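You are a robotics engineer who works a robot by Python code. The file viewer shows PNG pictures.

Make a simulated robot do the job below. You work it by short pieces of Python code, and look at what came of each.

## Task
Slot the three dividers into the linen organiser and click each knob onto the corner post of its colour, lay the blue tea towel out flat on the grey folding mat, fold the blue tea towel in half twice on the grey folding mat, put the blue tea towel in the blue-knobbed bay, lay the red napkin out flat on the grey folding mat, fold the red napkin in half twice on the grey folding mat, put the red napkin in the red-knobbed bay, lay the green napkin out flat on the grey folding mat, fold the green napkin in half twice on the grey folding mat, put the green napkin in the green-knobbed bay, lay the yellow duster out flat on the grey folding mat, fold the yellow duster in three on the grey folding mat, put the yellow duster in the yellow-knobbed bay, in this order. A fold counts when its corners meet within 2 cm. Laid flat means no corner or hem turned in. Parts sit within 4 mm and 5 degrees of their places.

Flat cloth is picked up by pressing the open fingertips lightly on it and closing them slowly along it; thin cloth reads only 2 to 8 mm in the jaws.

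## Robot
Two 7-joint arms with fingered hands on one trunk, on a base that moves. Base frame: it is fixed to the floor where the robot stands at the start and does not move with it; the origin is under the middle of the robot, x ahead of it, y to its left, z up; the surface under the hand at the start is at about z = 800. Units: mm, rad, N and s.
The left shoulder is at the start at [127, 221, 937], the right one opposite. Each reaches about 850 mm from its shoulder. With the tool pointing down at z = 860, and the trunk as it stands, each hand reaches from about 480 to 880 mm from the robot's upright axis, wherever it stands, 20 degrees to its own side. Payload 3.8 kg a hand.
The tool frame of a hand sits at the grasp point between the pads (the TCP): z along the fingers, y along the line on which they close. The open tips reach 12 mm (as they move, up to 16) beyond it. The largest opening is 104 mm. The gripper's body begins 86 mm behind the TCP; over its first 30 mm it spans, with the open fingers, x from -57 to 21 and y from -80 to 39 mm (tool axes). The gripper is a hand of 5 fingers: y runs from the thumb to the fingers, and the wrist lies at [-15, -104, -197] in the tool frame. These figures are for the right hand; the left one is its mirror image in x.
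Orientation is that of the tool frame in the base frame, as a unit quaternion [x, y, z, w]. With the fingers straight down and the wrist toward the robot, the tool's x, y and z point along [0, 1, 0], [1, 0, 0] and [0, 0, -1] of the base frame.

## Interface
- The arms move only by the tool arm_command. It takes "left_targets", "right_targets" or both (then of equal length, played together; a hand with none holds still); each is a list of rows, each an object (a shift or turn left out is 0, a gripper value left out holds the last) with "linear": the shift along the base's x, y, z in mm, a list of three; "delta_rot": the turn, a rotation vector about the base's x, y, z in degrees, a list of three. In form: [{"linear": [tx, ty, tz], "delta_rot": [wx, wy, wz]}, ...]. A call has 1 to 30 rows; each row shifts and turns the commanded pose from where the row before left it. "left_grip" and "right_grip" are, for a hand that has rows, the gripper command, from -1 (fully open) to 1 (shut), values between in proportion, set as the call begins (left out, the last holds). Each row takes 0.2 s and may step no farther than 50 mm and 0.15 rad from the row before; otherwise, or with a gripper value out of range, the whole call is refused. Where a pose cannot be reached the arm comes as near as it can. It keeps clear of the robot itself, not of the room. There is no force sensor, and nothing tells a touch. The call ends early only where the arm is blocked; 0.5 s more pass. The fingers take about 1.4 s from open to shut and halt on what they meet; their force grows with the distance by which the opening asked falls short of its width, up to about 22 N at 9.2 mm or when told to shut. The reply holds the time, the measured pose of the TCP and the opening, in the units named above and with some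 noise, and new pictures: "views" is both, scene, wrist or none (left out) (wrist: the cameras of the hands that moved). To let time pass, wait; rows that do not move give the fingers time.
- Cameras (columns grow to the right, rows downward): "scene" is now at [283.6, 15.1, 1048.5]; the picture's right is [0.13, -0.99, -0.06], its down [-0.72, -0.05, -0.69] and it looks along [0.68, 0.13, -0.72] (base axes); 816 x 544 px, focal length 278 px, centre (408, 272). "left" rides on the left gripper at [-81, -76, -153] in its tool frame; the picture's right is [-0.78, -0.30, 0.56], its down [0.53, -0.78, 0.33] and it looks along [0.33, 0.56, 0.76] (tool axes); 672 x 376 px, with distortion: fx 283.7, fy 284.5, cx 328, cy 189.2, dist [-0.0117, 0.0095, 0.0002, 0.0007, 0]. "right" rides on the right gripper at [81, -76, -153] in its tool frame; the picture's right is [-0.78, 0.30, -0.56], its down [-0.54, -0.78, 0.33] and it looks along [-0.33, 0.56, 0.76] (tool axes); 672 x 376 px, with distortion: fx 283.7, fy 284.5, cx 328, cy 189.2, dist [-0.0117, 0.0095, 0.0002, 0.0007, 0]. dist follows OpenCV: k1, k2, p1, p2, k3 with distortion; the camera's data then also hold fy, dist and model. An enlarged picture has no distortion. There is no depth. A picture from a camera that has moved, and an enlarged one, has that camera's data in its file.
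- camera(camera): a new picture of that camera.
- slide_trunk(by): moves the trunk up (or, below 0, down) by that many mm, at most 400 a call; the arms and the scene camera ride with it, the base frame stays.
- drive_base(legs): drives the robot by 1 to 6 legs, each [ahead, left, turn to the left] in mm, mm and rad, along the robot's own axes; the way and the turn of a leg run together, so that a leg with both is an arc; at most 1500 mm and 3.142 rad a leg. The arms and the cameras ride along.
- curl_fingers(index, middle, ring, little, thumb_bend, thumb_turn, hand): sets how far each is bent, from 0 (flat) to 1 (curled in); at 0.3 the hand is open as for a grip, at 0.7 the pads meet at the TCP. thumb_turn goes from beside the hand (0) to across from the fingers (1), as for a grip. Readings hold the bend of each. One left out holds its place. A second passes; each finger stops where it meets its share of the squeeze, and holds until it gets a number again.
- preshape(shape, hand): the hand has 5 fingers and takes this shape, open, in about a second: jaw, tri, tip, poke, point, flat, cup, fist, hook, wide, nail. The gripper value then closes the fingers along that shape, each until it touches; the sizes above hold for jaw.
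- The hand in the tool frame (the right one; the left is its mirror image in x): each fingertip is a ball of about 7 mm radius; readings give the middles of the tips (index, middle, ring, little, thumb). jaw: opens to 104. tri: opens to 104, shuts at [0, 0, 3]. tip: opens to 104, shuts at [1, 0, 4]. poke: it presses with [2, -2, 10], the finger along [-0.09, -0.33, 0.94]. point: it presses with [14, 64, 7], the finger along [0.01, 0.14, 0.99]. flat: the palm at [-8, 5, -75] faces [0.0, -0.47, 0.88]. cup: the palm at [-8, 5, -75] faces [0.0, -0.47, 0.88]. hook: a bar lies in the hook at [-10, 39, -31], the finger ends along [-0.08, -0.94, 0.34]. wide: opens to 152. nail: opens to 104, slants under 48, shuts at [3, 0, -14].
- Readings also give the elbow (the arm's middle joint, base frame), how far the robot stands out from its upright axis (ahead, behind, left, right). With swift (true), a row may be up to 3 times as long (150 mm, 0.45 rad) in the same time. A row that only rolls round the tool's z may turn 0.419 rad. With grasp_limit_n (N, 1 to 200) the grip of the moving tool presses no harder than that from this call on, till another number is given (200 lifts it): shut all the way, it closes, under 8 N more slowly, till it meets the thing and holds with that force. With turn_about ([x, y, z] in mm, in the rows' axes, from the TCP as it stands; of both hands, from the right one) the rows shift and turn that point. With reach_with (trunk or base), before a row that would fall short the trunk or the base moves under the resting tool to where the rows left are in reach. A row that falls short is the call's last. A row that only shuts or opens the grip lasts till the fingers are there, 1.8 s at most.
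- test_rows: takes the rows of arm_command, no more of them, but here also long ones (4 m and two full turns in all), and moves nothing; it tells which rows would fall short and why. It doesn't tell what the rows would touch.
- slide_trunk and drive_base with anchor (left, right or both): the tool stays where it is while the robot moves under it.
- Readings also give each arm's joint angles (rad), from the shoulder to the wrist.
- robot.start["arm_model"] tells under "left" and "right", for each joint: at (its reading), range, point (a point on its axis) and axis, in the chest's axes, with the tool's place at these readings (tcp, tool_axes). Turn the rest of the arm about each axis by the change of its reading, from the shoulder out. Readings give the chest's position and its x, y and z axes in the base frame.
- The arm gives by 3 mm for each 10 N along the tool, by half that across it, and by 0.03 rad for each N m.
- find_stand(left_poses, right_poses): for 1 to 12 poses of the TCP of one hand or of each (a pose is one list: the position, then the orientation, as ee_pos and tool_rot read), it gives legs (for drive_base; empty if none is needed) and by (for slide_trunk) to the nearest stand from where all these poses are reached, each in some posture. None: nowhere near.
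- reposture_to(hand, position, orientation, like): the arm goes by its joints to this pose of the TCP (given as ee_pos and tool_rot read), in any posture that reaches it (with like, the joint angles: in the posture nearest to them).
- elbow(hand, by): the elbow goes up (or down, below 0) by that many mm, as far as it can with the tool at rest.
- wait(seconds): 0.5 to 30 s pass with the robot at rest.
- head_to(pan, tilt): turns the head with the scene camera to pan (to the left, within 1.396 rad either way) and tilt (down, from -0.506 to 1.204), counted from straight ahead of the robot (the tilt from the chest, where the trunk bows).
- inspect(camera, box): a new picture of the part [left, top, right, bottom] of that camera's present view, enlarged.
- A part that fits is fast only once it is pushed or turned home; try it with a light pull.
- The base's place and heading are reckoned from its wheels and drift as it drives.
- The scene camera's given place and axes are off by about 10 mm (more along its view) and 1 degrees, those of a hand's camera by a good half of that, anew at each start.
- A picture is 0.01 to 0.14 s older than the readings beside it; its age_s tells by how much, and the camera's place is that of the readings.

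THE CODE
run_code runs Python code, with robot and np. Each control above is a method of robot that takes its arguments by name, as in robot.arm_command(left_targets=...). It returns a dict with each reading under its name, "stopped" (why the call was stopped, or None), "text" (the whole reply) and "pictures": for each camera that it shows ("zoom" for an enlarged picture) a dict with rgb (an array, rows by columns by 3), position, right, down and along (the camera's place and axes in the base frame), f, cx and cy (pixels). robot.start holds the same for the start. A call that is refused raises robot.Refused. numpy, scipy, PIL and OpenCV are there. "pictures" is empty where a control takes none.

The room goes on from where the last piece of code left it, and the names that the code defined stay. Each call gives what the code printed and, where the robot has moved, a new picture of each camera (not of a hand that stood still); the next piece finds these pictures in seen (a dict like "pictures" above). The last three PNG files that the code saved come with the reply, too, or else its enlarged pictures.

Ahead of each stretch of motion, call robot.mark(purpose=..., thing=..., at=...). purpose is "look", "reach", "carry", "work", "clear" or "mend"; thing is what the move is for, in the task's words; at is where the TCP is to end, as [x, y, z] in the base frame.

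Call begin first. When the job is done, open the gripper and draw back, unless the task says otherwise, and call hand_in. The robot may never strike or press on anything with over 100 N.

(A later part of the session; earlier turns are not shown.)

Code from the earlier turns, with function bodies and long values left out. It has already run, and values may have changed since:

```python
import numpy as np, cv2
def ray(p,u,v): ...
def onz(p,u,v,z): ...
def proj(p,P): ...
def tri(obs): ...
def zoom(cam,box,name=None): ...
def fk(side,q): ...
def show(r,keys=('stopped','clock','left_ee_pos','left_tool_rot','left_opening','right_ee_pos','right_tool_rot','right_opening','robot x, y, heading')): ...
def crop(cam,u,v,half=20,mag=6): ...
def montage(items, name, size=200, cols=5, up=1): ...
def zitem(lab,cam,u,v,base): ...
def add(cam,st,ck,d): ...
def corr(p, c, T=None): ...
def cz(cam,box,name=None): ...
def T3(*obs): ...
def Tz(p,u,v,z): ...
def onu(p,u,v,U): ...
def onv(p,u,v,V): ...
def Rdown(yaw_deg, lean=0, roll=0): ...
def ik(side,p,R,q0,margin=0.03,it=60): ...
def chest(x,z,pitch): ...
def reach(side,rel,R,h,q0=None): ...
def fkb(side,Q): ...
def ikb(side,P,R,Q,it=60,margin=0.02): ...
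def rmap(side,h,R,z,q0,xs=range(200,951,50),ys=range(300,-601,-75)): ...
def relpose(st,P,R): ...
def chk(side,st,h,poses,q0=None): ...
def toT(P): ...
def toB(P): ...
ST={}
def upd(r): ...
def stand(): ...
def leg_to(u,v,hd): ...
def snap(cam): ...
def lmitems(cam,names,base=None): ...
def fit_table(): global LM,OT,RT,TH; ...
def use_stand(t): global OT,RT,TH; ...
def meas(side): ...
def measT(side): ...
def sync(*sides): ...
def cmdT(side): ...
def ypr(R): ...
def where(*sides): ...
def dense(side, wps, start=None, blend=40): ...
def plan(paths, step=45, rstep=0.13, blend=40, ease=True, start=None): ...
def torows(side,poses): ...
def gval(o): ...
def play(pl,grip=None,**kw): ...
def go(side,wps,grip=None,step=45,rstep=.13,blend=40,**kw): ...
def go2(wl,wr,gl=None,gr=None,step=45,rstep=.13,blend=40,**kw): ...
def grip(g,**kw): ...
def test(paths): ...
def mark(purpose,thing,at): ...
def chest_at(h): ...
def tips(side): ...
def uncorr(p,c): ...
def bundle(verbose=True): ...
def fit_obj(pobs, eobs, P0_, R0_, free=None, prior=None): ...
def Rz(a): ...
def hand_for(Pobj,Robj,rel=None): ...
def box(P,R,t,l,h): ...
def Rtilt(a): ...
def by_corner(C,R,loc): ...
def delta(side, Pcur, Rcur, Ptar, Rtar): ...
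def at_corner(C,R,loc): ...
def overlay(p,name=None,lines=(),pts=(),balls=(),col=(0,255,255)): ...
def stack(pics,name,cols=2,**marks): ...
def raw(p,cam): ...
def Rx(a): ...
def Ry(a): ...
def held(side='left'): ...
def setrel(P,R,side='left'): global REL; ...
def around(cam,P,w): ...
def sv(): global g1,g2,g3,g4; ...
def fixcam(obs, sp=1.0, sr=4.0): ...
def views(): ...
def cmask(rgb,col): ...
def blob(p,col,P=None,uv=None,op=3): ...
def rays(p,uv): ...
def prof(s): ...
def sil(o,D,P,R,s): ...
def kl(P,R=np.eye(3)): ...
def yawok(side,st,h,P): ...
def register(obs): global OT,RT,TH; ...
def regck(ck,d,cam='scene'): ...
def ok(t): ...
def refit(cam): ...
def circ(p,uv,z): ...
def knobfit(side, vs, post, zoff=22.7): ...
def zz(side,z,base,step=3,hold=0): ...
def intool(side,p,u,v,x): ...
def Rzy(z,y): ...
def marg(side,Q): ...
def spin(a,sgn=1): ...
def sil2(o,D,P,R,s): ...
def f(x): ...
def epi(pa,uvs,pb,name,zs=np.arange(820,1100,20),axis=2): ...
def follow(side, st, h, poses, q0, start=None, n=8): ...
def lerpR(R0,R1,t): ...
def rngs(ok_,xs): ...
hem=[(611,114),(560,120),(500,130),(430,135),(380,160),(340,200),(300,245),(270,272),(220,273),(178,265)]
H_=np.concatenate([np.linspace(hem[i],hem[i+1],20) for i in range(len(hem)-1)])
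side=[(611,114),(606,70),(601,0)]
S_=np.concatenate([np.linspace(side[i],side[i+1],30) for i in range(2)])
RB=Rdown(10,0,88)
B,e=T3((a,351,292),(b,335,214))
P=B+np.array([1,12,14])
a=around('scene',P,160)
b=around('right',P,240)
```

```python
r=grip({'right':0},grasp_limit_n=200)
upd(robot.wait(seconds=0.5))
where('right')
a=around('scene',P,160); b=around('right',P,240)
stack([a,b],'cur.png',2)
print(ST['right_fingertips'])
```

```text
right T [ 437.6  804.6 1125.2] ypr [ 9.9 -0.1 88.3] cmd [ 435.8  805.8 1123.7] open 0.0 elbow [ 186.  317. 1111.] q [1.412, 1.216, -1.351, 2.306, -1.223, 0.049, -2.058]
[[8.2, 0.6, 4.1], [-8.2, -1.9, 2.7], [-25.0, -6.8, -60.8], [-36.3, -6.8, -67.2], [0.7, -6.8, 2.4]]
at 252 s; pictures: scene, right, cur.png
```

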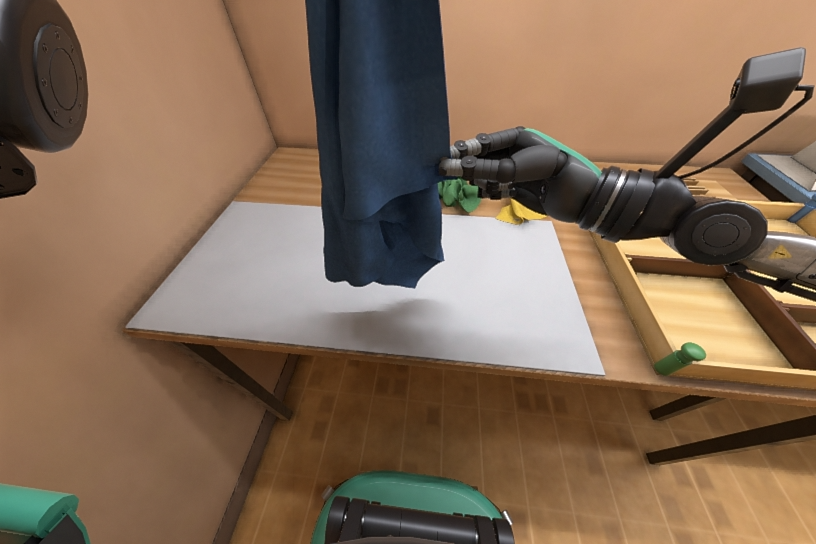

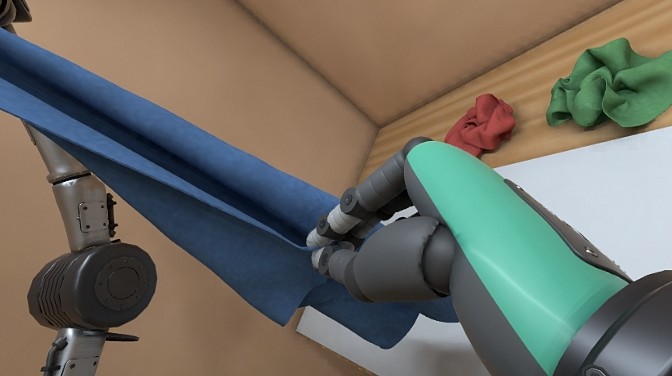

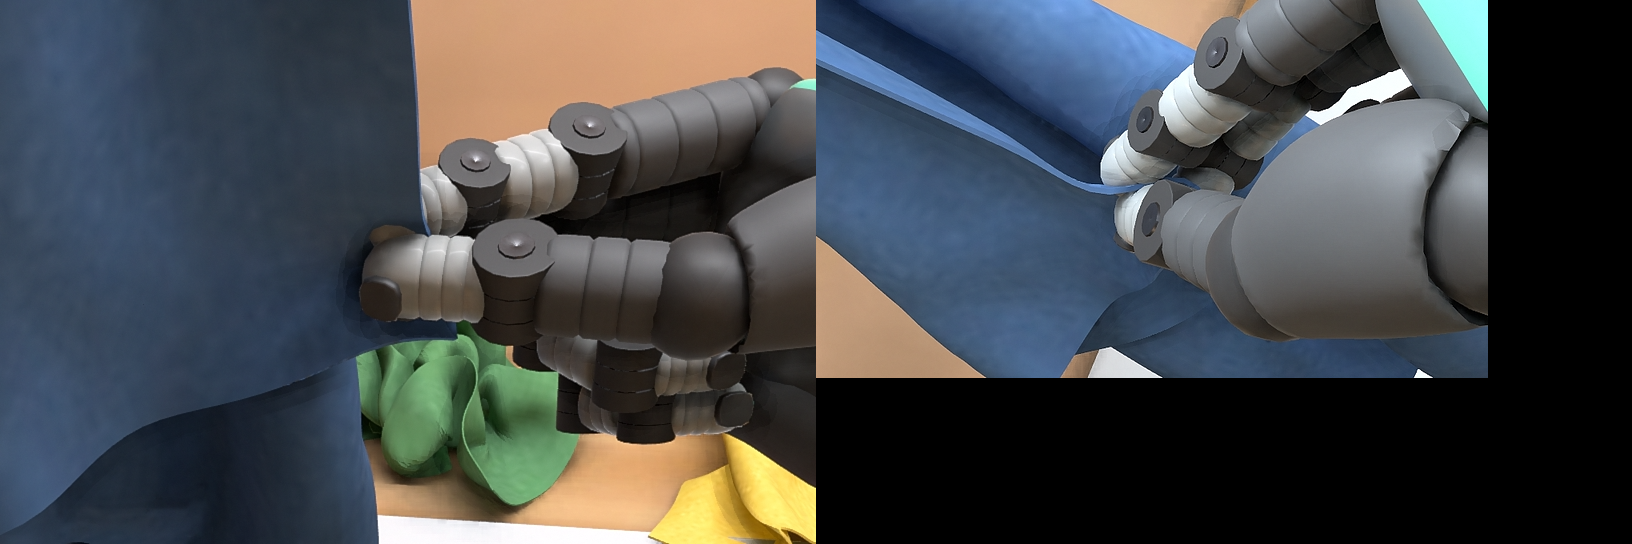

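```python
def pairpath(keys,n=6):
    # keys: [(Pl,Rl,Pr,Rr),...] from the present command; keeps the hands' distance interpolated (no chord shortening)
    (Pl0,Rl0),(Pr0,Rr0)=cmdT('left'),cmdT('right');wl=[];wr=[]
    for Pl,Rl,Pr,Rr in keys:
        Pl=np.array(Pl,float);Pr=np.array(Pr,float);d0=Pl0-Pr0;d1=Pl-Pr;L0,L1=np.linalg.norm(d0),np.linalg.norm(d1)
        for t in np.linspace(0,1,n+1)[1:]:
            d=(1-t)*d0/L0+t*d1/L1;d*=((1-t)*L0+t*L1)/np.linalg.norm(d);m=(1-t)*(Pl0+Pr0)/2+t*(Pl+Pr)/2
            wl.append((m+d/2,lerpR(Rl0,Rl,t)));wr.append((m-d/2,lerpR(Rr0,Rr,t)))
        Pl0,Rl0,Pr0,Rr0=Pl,Rl,Pr,Rr
    return wl,wr
k1=((640,960,1335),Rdown(-15,5,-70),(420,762,1335),Rdown(-30,0,30))
k2=((700,930,1325),Rdown(0,10,-60),(404,930,1325),Rdown(-60,0,15))
k3=((700,750,1060),Rdown(0,10,-50),(402,750,1060),Rdown(-72,0,8))
k4=((700,630,825),Rdown(0,10,-45),(402,630,825),Rdown(-85,0,0))
wl,wr=pairpath([k1,k2,k3,k4],n=3)
t=test({'left':wl,'right':wr})
for sd,w in (('left',wl),('right',wr)):
    q=ST[sd+'_joint angles'];s0=None
    for p in w:
        e,q,mm,el=follow(sd,stand(),175,[p],q,start=s0,n=3);s0=p
        print(sd,p[0].round(),round(e),q,round(mm,2),el[-1].round())
```

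```text
right hand would fall short: row 6 (row 6: the arm would meet the robot's body; short by 10.0 mm and 0.035 rad; another posture of the arm reaches the last pose; with reach_with the robot looks for a place from which the rows are in reach)
left [ 511.  908. 1419.] 0 [ 2.06  0.33 -0.63  0.56  2.11 -1.83  0.46] 0.17 [ 308.  300. 1266.]
left [ 591.  949. 1377.] 0 [ 2.01  0.39 -0.67  0.46  2.02 -1.67  0.35] 0.23 [ 309.  315. 1251.]
left [ 640.  960. 1335.] 0 [ 1.77  0.56 -0.67  0.84  1.96 -1.35  0.51] 0.45 [ 306.  360. 1187.]
left [ 668.  954. 1332.] 0 [ 1.81  0.53 -0.72  0.8   1.88 -1.28  0.49] 0.68 [ 309.  351. 1196.]
left [ 688.  942. 1328.] 0 [ 1.82  0.51 -0.77  0.83  1.79 -1.19  0.53] 0.76 [ 311.  346. 1199.]
left [ 700.  930. 1325.] 0 [ 1.82  0.53 -0.83  0.93  1.69 -1.09  0.63] 0.83 [ 310.  350. 1196.]
left [ 700.  870. 1237.] 0 [ 1.65  0.57 -0.92  1.2   1.57 -0.91  0.78] 0.95 [ 309.  359. 1150.]
left [ 700.  810. 1148.] 0 [ 1.54  0.53 -1.04  1.32  1.39 -0.76  0.92] 0.93 [ 313.  347. 1118.]
left [ 700.  750. 1060.] 0 [ 1.46  0.43 -1.16  1.31  1.16 -0.64  1.08] 0.83 [ 321.  317. 1090.]
left [700. 710. 982.] 0 [ 1.37  0.32 -1.23  1.22  0.99 -0.54  1.16] 0.72 [ 323.  286. 1062.]
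left [700. 670. 903.] 0 [ 1.29  0.16 -1.28  1.02  0.85 -0.42  1.19] 0.56 [ 320.  239. 1035.]
left [700. 630. 825.] 0 [ 1.25 -0.09 -1.36  0.62  0.95 -0.23  1.06] 0.31 [ 310.  166. 1024.]
right [ 420.  776. 1166.] 36 [ 2.89  1.   -2.55  2.45  0.21 -0.21 -2.98] 0.02 [ 139. -457. 1298.]
right [ 404.  755. 1251.] 145 [ 2.95  0.89 -2.55  2.43  0.27 -0.37 -2.98] 0.02 [ 138. -438. 1325.]
right [ 420.  762. 1335.] 247 [ 2.95  0.65 -2.55  2.11  0.31 -0.18 -2.98] 0.02 [ 154. -383. 1370.]
right [ 407.  814. 1332.] 275 [ 2.95  0.47 -2.55  2.15  0.56 -0.34 -2.98] 0.02 [ 162. -338. 1393.]
right [ 401.  872. 1328.] 304 [ 2.95  0.21 -2.55  2.    0.85 -0.26 -2.98] 0.02 [ 169. -265. 1413.]
right [ 404.  930. 1325.] 332 [ 2.95 -0.05 -2.55  1.86  1.15 -0.26 -2.98] 0.02 [ 169. -190. 1415.]
right [ 403.  870. 1237.] 318 [ 2.5   0.08 -1.47  1.86  1.9  -1.99 -2.98] 0.02 [ 256. -215. 1357.]
right [ 403.  810. 1148.] 131 [ 2.38  0.17 -1.58  2.03  1.87 -1.99 -2.98] 0.02 [ 280. -241. 1330.]
right [ 402.  750. 1060.] 96 [ 2.24  0.28 -1.7   2.17  1.77 -1.99 -2.98] 0.02 [ 302. -274. 1289.]
right [402. 710. 982.] 72 [ 2.06  0.36 -1.81  2.21  1.63 -1.99 -2.98] 0.02 [ 318. -298. 1239.]
right [402. 670. 903.] 121 [ 2.29  0.51 -2.27  2.2   1.61 -1.71 -2.98] 0.02 [ 293. -376. 1204.]
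right [402. 630. 825.] 100 [ 2.25  0.18 -2.55  2.18  1.54 -1.26 -2.98] 0.02 [ 299. -244. 1303.]
at 253 s; pictures: scene
```

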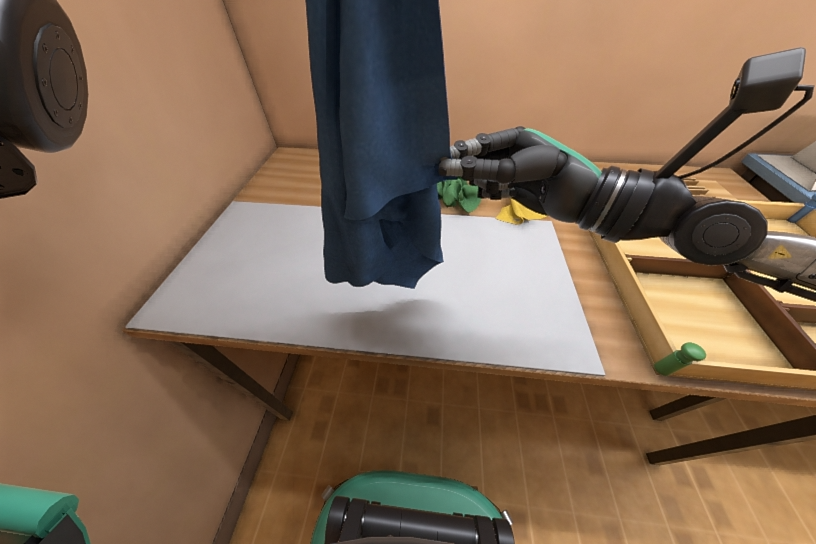

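```python
def tq(paths):
    a={}
    for sd,w in paths.items():
        a[sd+'_targets']=torows(sd,[(np.array(P,float),R) for P,R in w])
    r=robot.test_rows(**a);return ' '.join(l for l in r['text'].split('\n') if 'fingertips' not in l)[:170]
for v,z in ((930,1325),(900,1320),(870,1320)):
  for Rr,nm in ((Rdown(-60,0,15),'-60,0,15'),(Rdown(-45,0,15),'-45,0,15'),(Rdown(-60,15,0),'-60,15,0'),(Rdown(-45,-15,15),'-45,-15,15'),(Rdown(-60,0,35),'-60,0,35')):
    k2=((700,v,z),Rdown(0,10,-60),(404,v,z),Rr)
    wl,wr=pairpath([k1,k2,k3,k4],n=3)
    print(v,nm,tq({'left':wl,'right':wr}))
```

```text
930 -60,0,15 right hand would fall short: row 6 (row 6: the arm would meet the robot's body; short by 10.0 mm and 0.035 rad; another posture of the arm reaches the last pose; with rea
930 -45,0,15 every row is in reach
930 -60,15,0 right hand would fall short: row 6, 7 (row 6: the arm would meet the robot's body; short by 47.0 mm and 0.227 rad; another posture of the arm reaches the last pose; with 
930 -45,-15,15 every row is in reach
930 -60,0,35 every row is in reach
900 -60,0,15 every row is in reach
900 -45,0,15 every row is in reach
900 -60,15,0 right hand would fall short: row 6, 7 (row 6: joint 1, 6 at its end (1 is at the shoulder); short by 31.0 mm and 0.175 rad; another posture of the arm reaches the last po
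900 -45,-15,15 every row is in reach
900 -60,0,35 every row is in reach
870 -60,0,15 every row is in reach
870 -45,0,15 every row is in reach
870 -60,15,0 right hand would fall short: row 6, 7 (row 6: joint 1, 6 at its end (1 is at the shoulder); short by 21.0 mm and 0.157 rad; another posture of the arm reaches the last po
870 -45,-15,15 every row is in reach
870 -60,0,35 every row is in reach
at 253 s; pictures: scene
```

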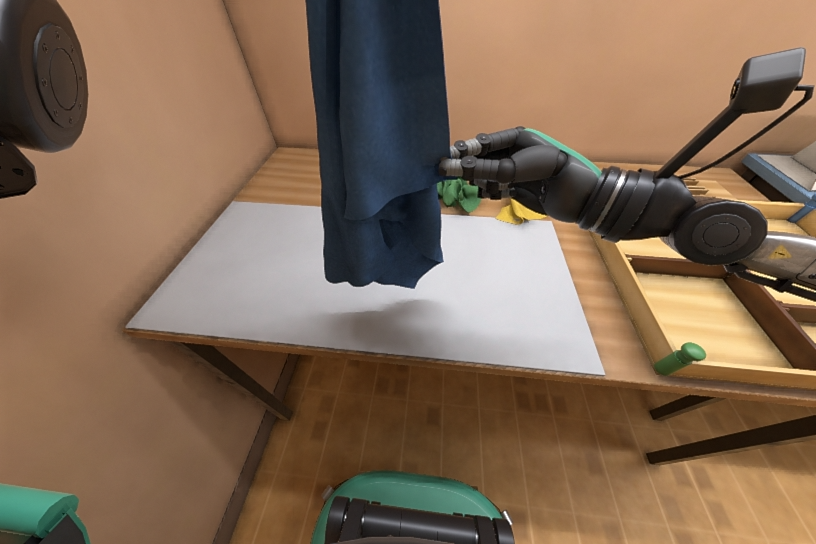

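```python
k0=((520,905,1405),Rdown(-45,2,-67),(432,790,1160),Rdown(0,0,72))
k1=((640,960,1335),Rdown(-15,5,-70),(420,762,1335),Rdown(-30,0,30))
wl,wr=pairpath([k0,k1],n=4)
print(tq({'left':wl,'right':wr}))
mark('work','blue tea towel',k1[2])
r=go2(wl,wr,step=28,rstep=.09,blend=10)
upd(robot.wait(seconds=1.0))
where('left','right')
stack([snap('scene'),snap('left'),snap('right')],'cur.png',2)
```

```text
every row is in reach
left T [ 639.4  960.3 1334.5] ypr [-14.9   5.4 -70.3] cmd [ 640.  960. 1335.] open 0.0 elbow [ 315. 1167. 1186.] q [1.782, 0.581, -0.717, 0.855, 2.009, -1.333, 0.501]
right T [ 422.5  760.6 1335.4] ypr [-29.9  -0.1  30.2] cmd [ 420.  762. 1335.] open 0.0 elbow [ 249.  438. 1322.] q [2.419, 0.602, -1.203, 1.798, -1.562, 1.848, -1.232]
at 258 s; pictures: scene, right, left, cur.png
```

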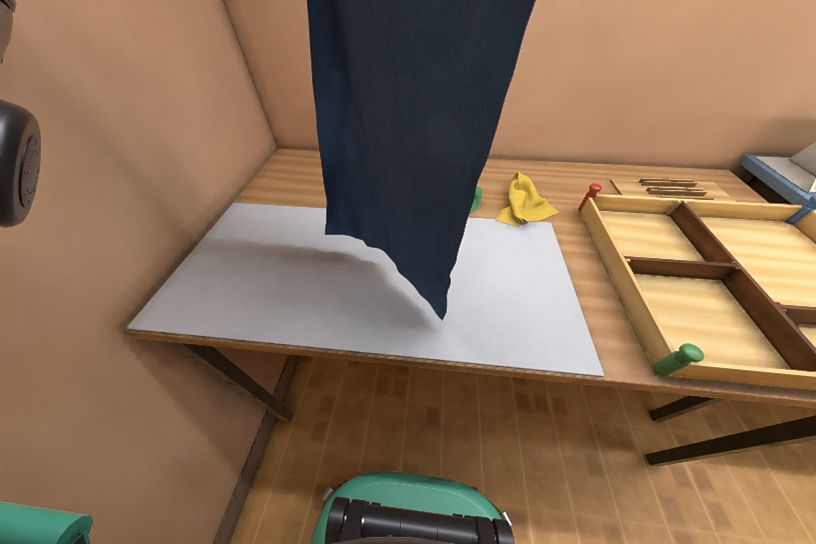

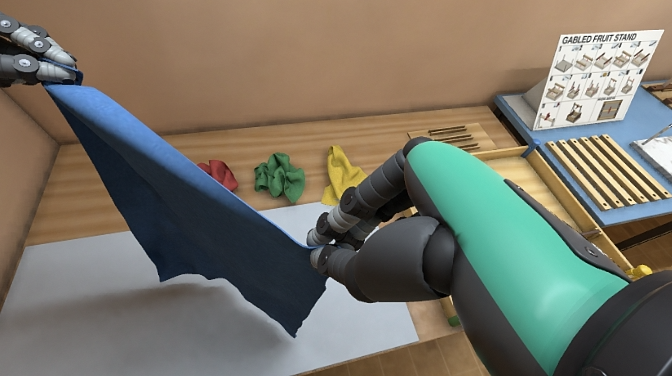

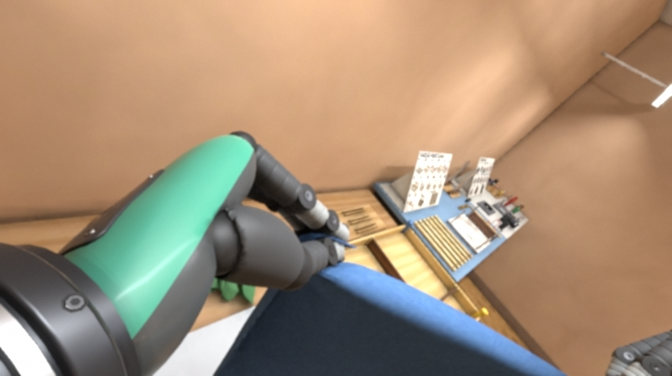

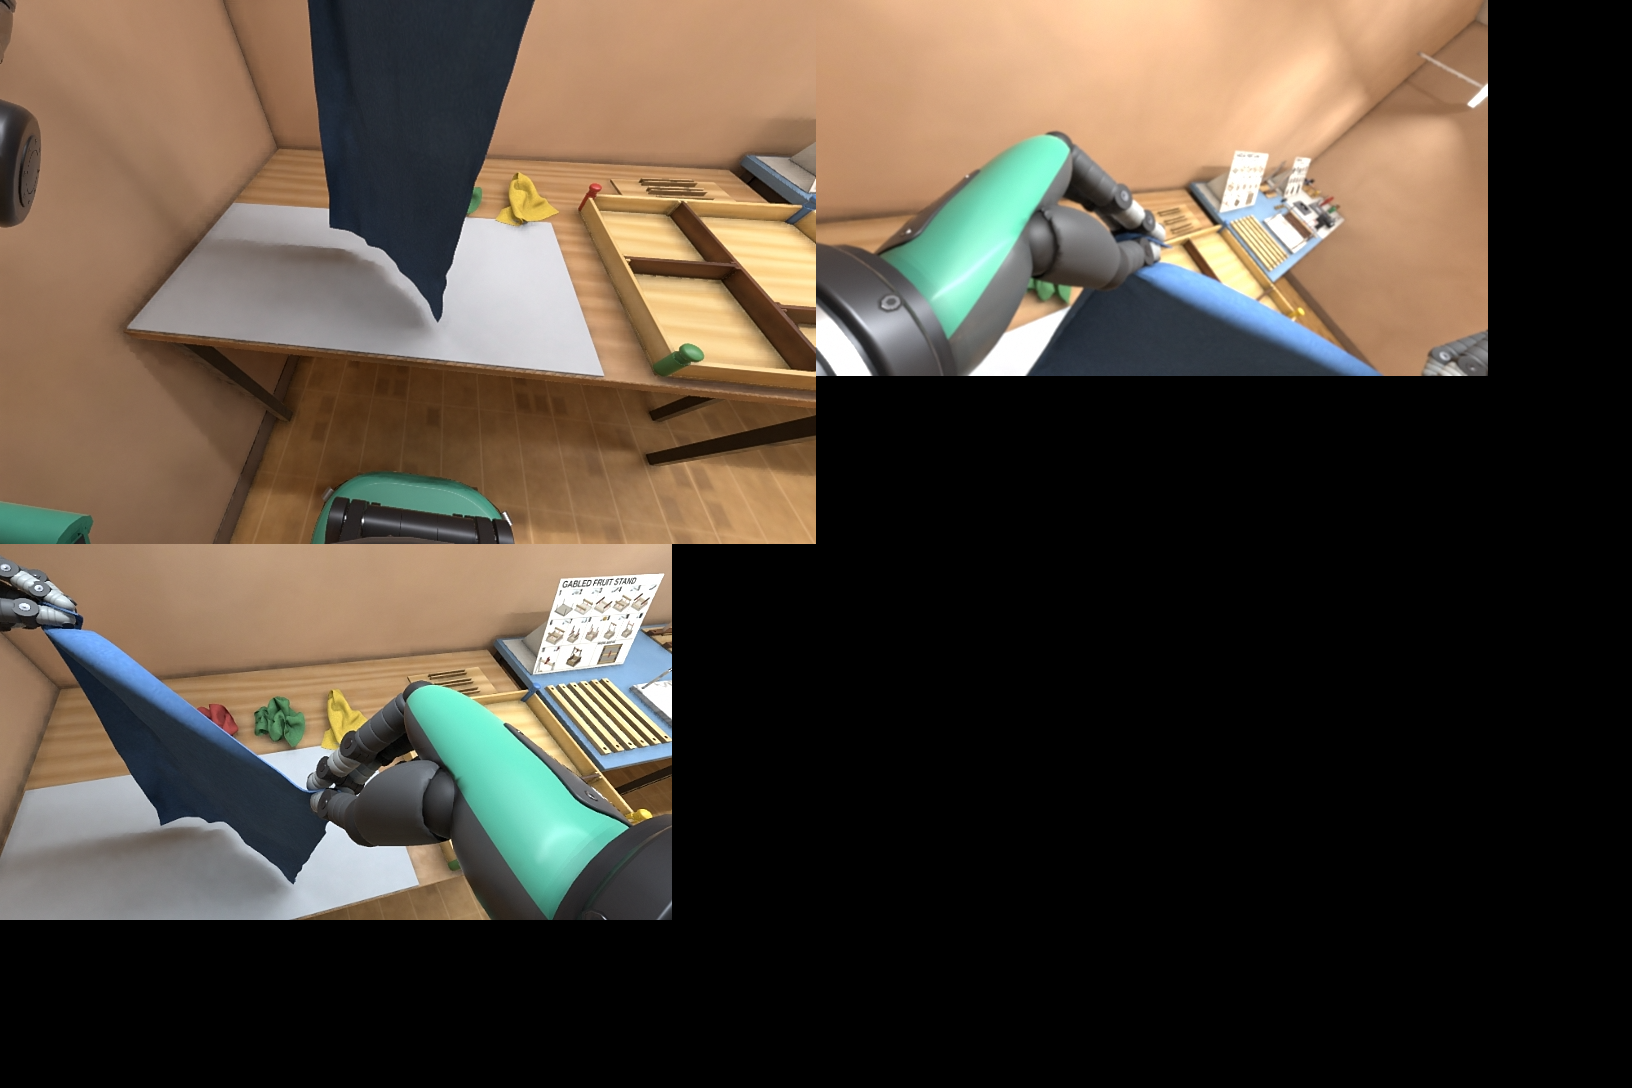

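```python
s=snap('scene');rr=snap('right')
a=cz('scene',[290,180,530,340]); b=cz('right',[110,220,380,371]); c=cz('right',[0,30,340,290])
stack([a,b,c],'cur.png',2)
print(ST['stands out'])
```

```text
[691.0, 362.0, 432.0, 436.0]
at 260 s; pictures: cur.png
```

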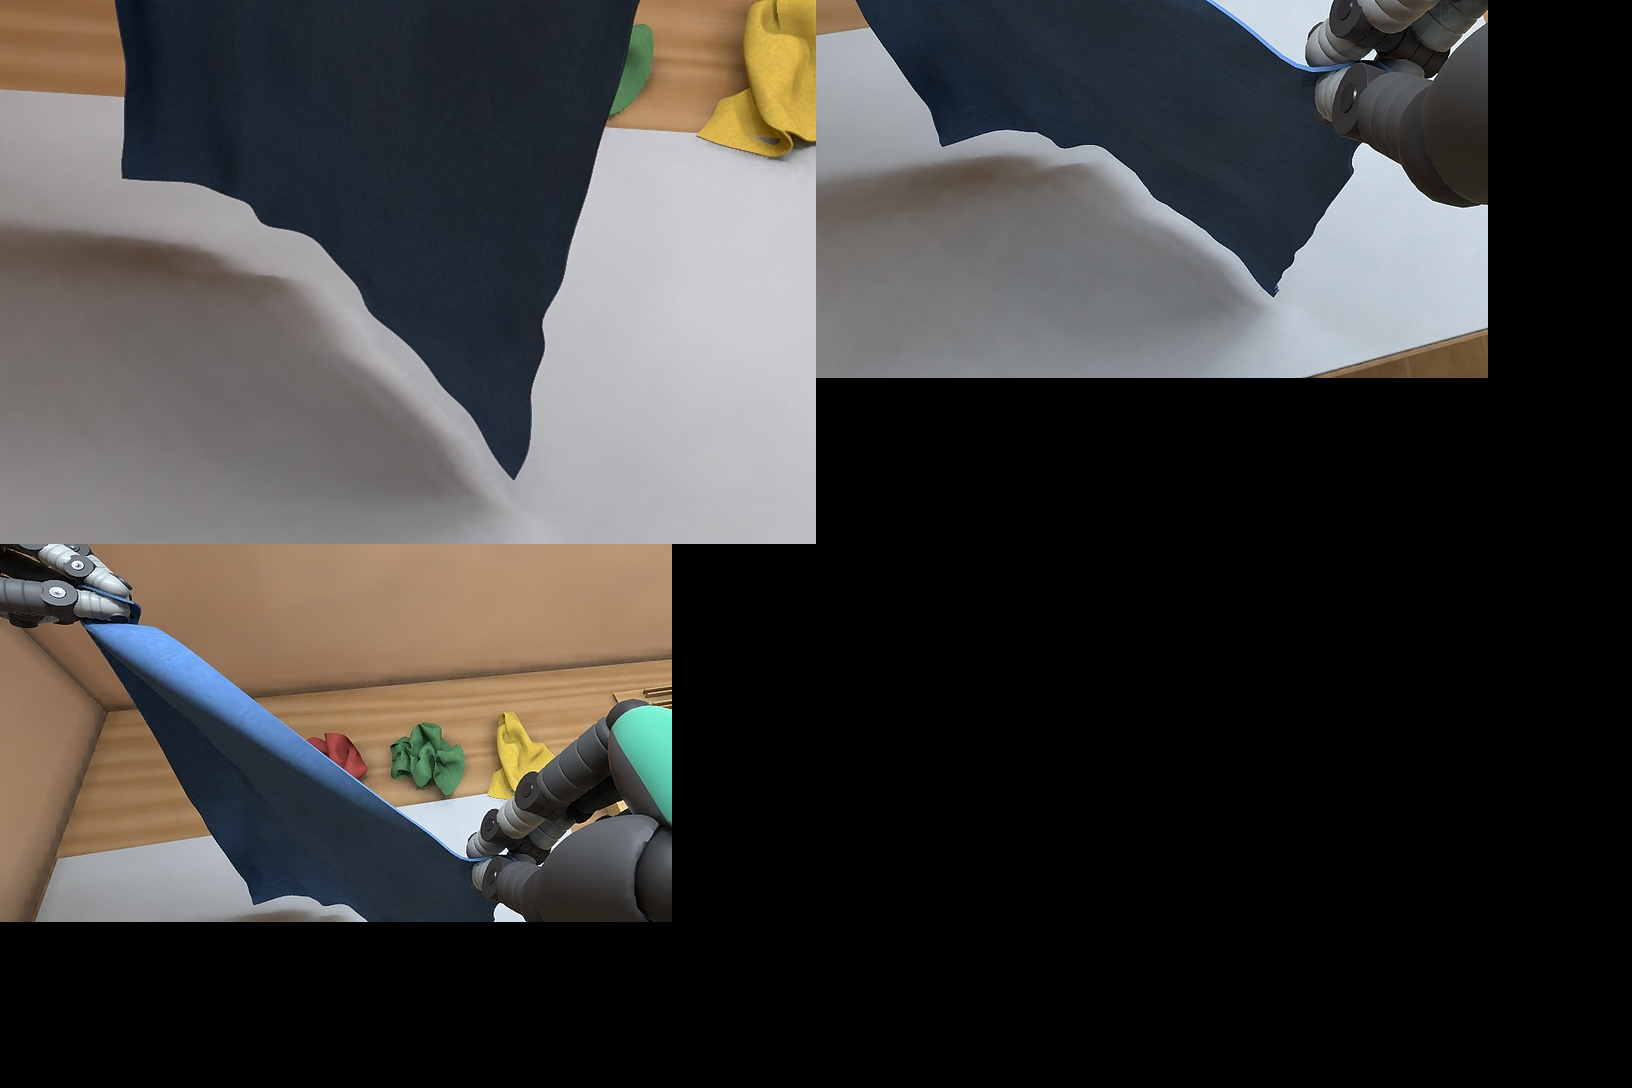

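```python
C_,e1=T3((a,514,480),(b,457,297));D_,e2=T3((a,122,178),(b,127,146));print(C_,e1,D_,e2,np.linalg.norm(C_-D_))
k2=((702,925,1335),Rdown(0,10,-58),(402,925,1335),Rdown(-50,-5,18))
wl,wr=pairpath([k2],n=5)
s=tq({'left':wl,'right':wr});print(s)
if 'every' in s:
    mark('work','blue tea towel',k2[2])
    r=go2(wl,wr,step=28,rstep=.09,blend=10)
    where('left','right');print(ST['stands out'])
```

```text
[430.04 787.83 831.38] [0.4, 0.4] [ 601.26 1044.73  871.93] [1.3, 1.3] 311.38031228962905
every row is in reach
left T [ 703.1  924.7 1333.4] ypr [  0.   10.1 -58.1] cmd [ 702.  925. 1335.] open 0.0 elbow [ 322. 1146. 1211.] q [1.888, 0.504, -0.89, 0.867, 1.707, -1.101, 0.616]
right T [ 402.   924.1 1335.5] ypr [-49.8  -5.1  18.2] cmd [ 402.  925. 1335.] open 0.0 elbow [ 209.  654. 1388.] q [2.733, -0.148, -1.553, 1.011, -1.271, 1.984, -1.056]
[730.0, 362.0, 415.0, 345.0]
at 262 s; pictures: scene, right, left
```

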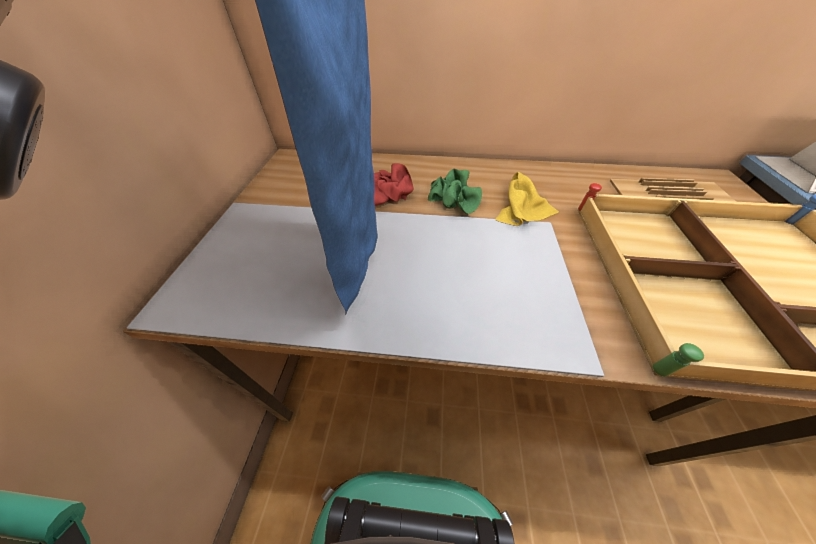

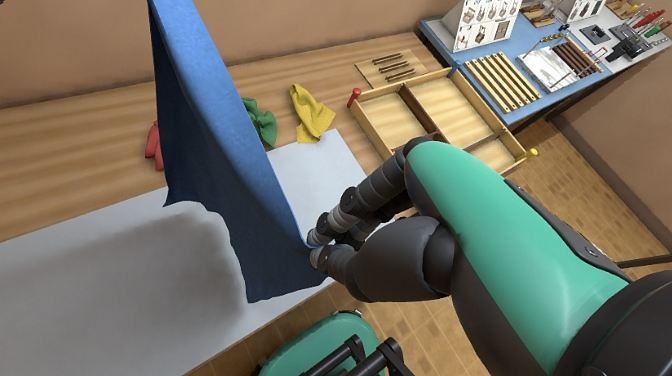

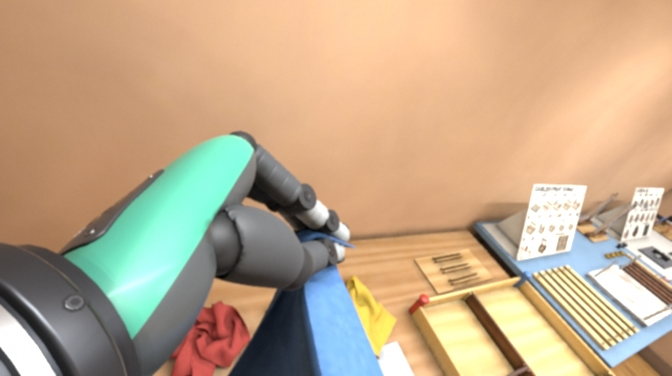

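```python
mark('carry','blue tea towel',(402,1075,1335))
r=upd(robot.drive_base(legs=[leg_to(10,952,0)]));print(r['stopped']);sync()
upd(robot.wait(seconds=1.0))
print(stand(),ST['stands out']);where('left','right')
ck=montage(lmitems('scene',['mnr','mfr','mnl','mfl']),'m_s.png',size=200,cols=4)
stack([snap('scene'),snap('right')],'cur.png',2)
```

```text
None
[  8.18 955.15  -0.02] [731.0, 363.0, 415.0, 295.0]
left T [ 702.1 1075.5 1333.9] ypr [ -0.   10.2 -58.2] cmd [ 702.5 1077.3 1333.7] open 0.0 elbow [ 320. 1297. 1211.] q [1.887, 0.504, -0.888, 0.867, 1.707, -1.101, 0.616]
right T [ 403.3 1074.1 1335.3] ypr [-49.6  -5.2  18.3] cmd [ 402.7 1076.6 1334.6] open 0.0 elbow [ 212.  804. 1393.] q [2.733, -0.145, -1.553, 1.014, -1.272, 1.983, -1.056]
at 267 s; pictures: scene, right, left, m_s.png, cur.png
```

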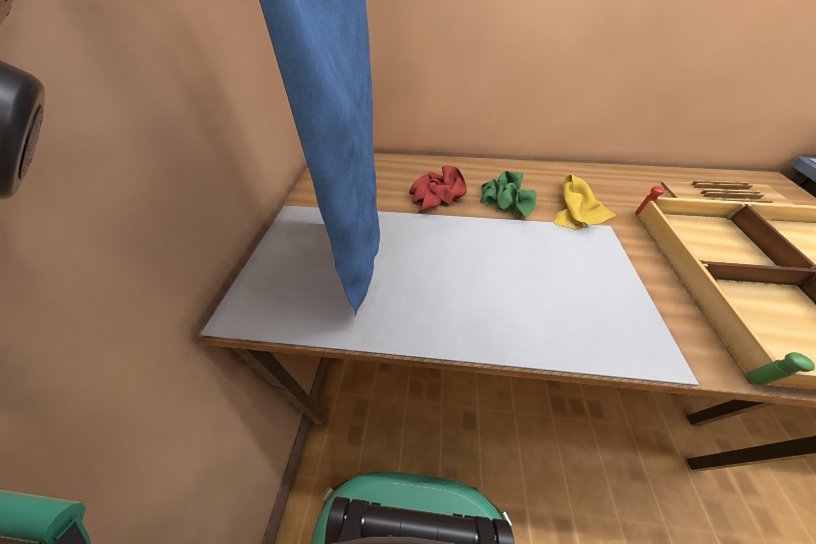

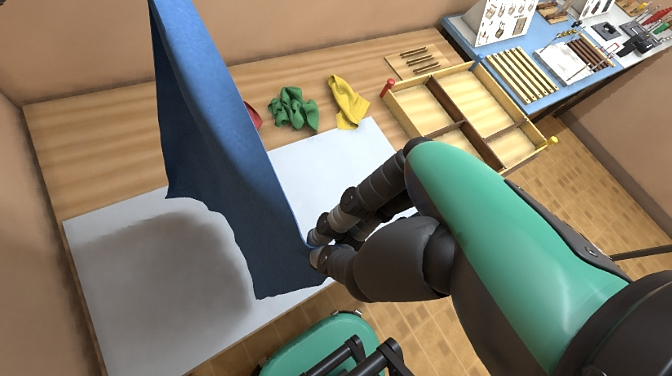

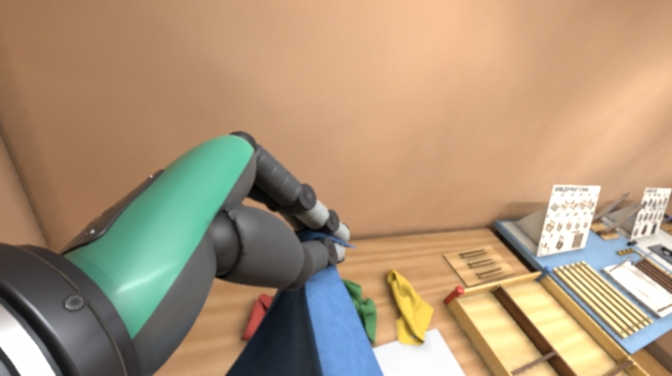

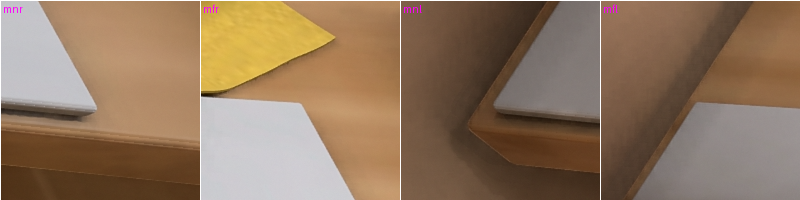

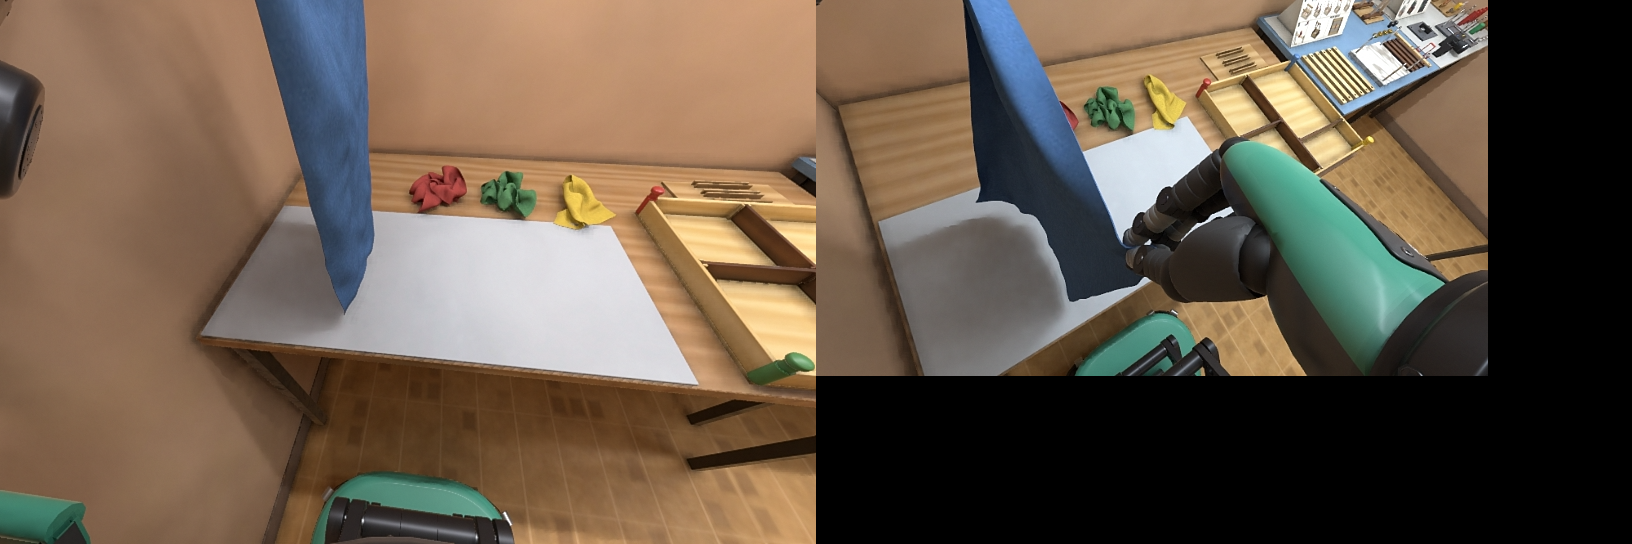

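```python
regck(ck,dict(mnr=(97,110),mfr=(302,103),mnl=(493,109),mfl=(696,102)))
print(stand());v0=stand()[1];Pl,_=cmdT('left');Pr,_=cmdT('right');print(Pl,Pr)
ul,ur=705,405
ka=((ul,Pl[1]-45,1275),Rdown(0,10,-56),(ur,Pl[1]-45,1275),Rdown(-56,-3,15))
kb=((ul,Pl[1]-140,1140),Rdown(0,10,-52),(ur,Pl[1]-140,1140),Rdown(-68,0,10))
kc=((ul,Pl[1]-190,1035),Rdown(0,10,-50),(ur,Pl[1]-190,1035),Rdown(-76,0,6))
wl,wr=pairpath([ka,kb,kc],n=2)
s=tq({'left':wl,'right':wr});print(s)
if 'every' in s:
    mark('work','blue tea towel',kc[2])
    r=go2(wl,wr,step=25,rstep=.09,blend=20)
    where('left','right');print(ST['stands out'])
```

```text
shift [-2.34  1.75 -0.41] res [ 1.3 -0.2 -1.   0.5 -0.2 -0.9 -0.1  0.3] stand [ 10.66 953.91   0.  ]
[ 10.66 953.91   0.  ]
[ 704.96 1076.3  1333.7 ] [ 405.15 1075.5  1334.6 ]
every row is in reach
left T [ 704.3  885.5 1034.9] ypr [ -0.   10.  -50.1] cmd [ 705.   886.3 1035. ] open 0.0 elbow [ 335. 1263. 1085.] q [1.452, 0.403, -1.21, 1.276, 1.143, -0.586, 1.096]
right T [ 405.2  884.3 1036. ] ypr [-76.   -0.2   6.1] cmd [ 405.   886.3 1035. ] open 0.0 elbow [ 275.  674. 1339.] q [2.499, 0.284, -1.995, 2.012, -1.225, 1.742, -0.321]
[731.0, 363.0, 388.0, 344.0]
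at 275 s; pictures: scene, right, left
```

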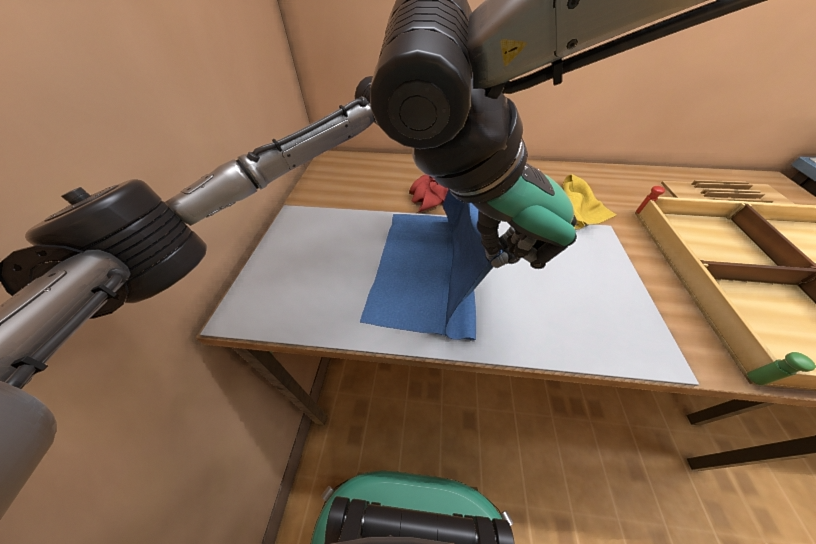

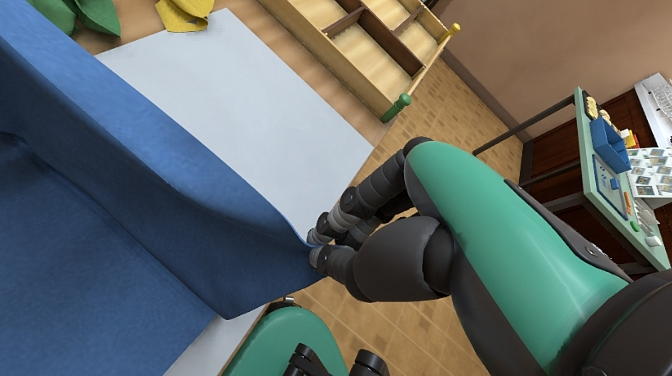

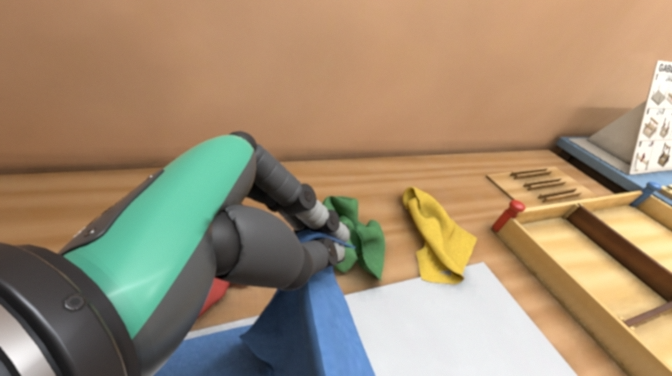

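```python
s=snap('scene')
Cn=Tz(s,361,321,808);Df=Tz(s,393,214,808);print(Cn,Df,np.linalg.norm(Cn-Df))
for q in [(475,340),(446,337),(445,215)]: print(q,Tz(s,*q,812))
mark('work','blue tea towel',(405,690,1035))
r=upd(robot.drive_base(legs=[leg_to(10,758,0)]));print(r['stopped']);sync()
print(stand(),ST['stands out']);where('left','right')
ck=montage(lmitems('scene',['mnr','mfr','mnl','mfl']),'m_s.png',size=200,cols=4)
```

```text
[ 429.75 1088.52  808.  ] [ 759.92 1072.95  808.  ] 330.5390341271636
(475, 340) [409.91 874.22 812.  ]
(446, 337) [410.53 926.35 812.  ]
(445, 215) [764.11 934.72 812.  ]
None
[ 15.31 753.24   0.06] [731.0, 363.0, 388.0, 354.0]
left T [ 704.1  689.1 1035. ] ypr [ -0.   10.  -50.1] cmd [ 704.1  689.1 1035. ] open 0.0 elbow [ 335. 1061. 1084.] q [1.452, 0.403, -1.21, 1.276, 1.143, -0.586, 1.098]
right T [ 404.1  687.2 1035.6] ypr [-76.   -0.2   6. ] cmd [ 404.1  687.2 1035.6] open 0.0 elbow [ 273.  477. 1341.] q [2.499, 0.284, -1.995, 2.012, -1.225, 1.742, -0.321]
at 282 s; pictures: scene, right, left, m_s.png
```

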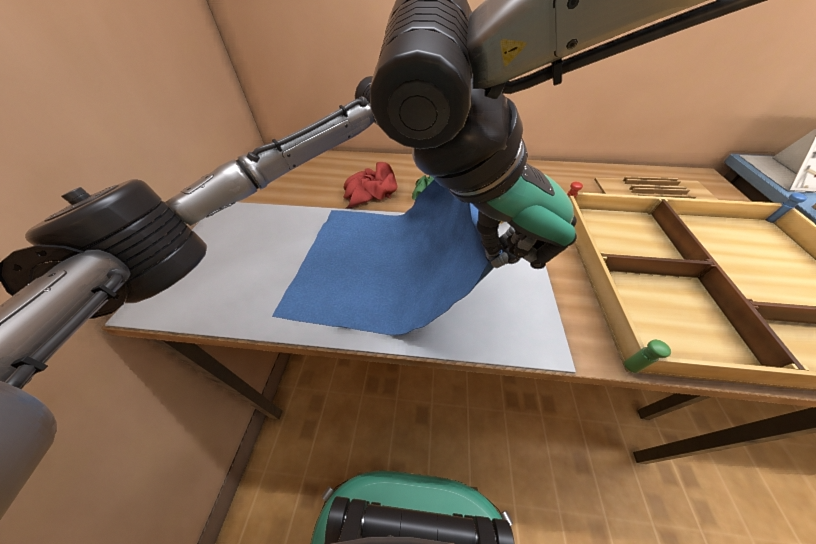

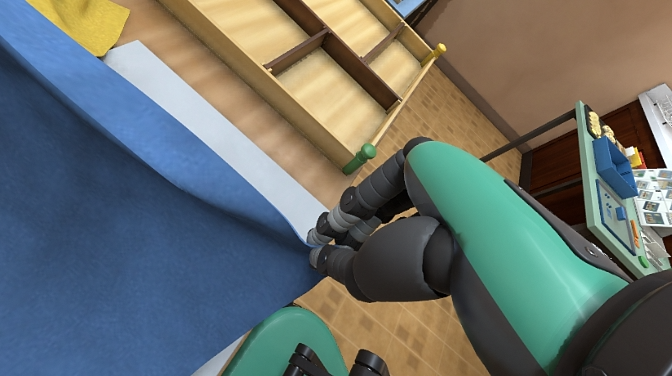

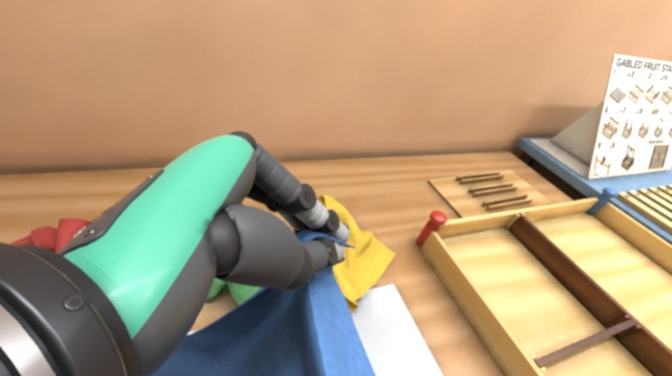

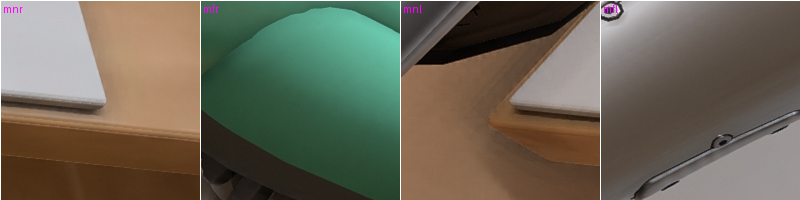

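```python
regck(ck,dict(mnr=(106,102),mnl=(510,101)))
s=snap('scene')
Cn=Tz(s,273,316,808);Df=Tz(s,331,210,808);print(Cn,Df,np.linalg.norm(Cn-Df))
Pl,_=cmdT('left');Pr,_=cmdT('right');print(Pl,Pr)
ul,ur=706,405
ka=((ul,630,935),Rdown(0,10,-48),(ur,634,935),Rdown(-82,0,3))
kb=((ul,590,850),Rdown(0,10,-45),(ur,596,850),Rdown(-88,0,0))
kc=((ul,576,832),Rdown(0,10,-45),(ur,582,830),Rdown(-90,0,0))
wl,wr=pairpath([ka,kb,kc],n=2)
s=tq({'left':wl,'right':wr});print(s)
if 'every' in s:
    mark('work','blue tea towel',kc[2])
    r=go2(wl,wr,step=22,rstep=.09,blend=20)
    where('left','right')
```

```text
shift [-0.98 -2.2  -0.77] res [ 0.6 -0.2 -0.6 -0.6] stand [ 15.25 755.18   0.11]
[ 422.01 1066.31  808.  ] [ 759.35 1048.64  808.  ] 337.8056455553037
[ 704.08  691.57 1035.  ] [ 404.09  689.43 1035.6 ]
every row is in reach
left T [705.2 574.9 831.6] ypr [ -0.1  10.  -45.1] cmd [706. 576. 832.] open 0.0 elbow [ 323.  911. 1032.] q [1.293, -0.127, -1.456, 0.569, 1.061, -0.211, 1.049]
right T [405.8 582.7 828.3] ypr [-89.9  -0.2   0.1] cmd [405. 582. 830.] open 0.0 elbow [ 327.  429. 1226.] q [2.079, 0.438, -2.314, 2.03, -1.576, 1.553, -0.103]
at 286 s; pictures: scene, right, left
```

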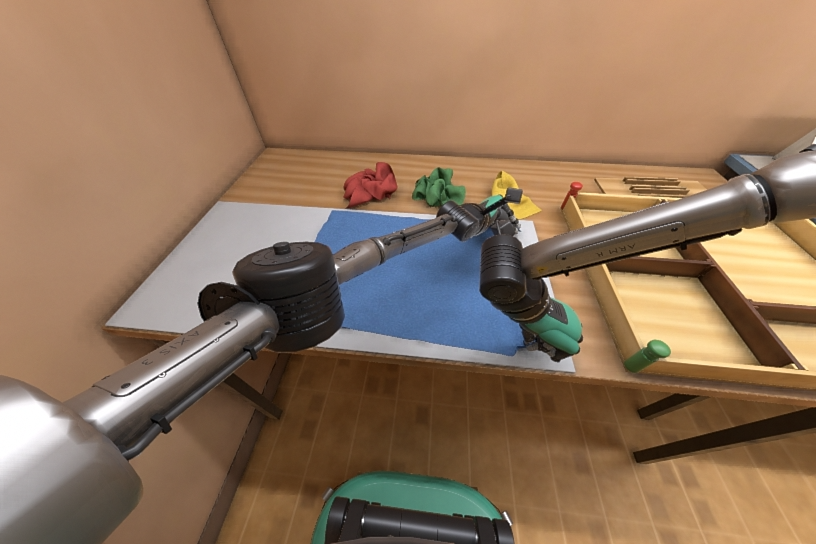

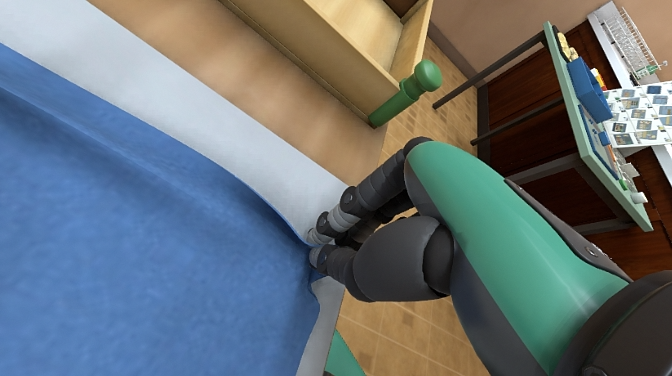

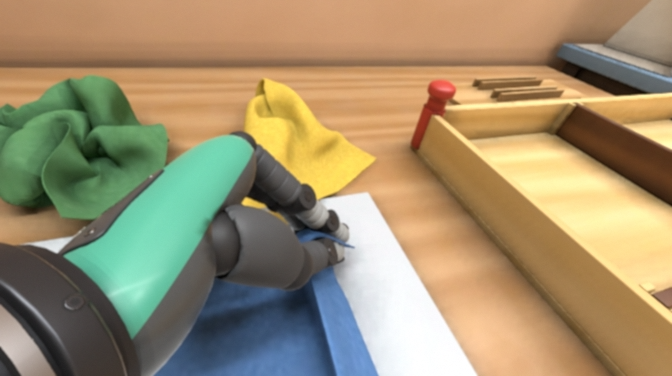

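```python
a=cz('scene',[300,170,600,370]); b=cz('right',[60,100,460,325]); c=cz('left',[150,150,550,375])
stack([a,b,c],'cur.png',2)
s=snap('scene');print(Tz(s,331,210,808))
```

```text
[ 760.02 1048.74  808.  ]
at 286 s; pictures: cur.png
```

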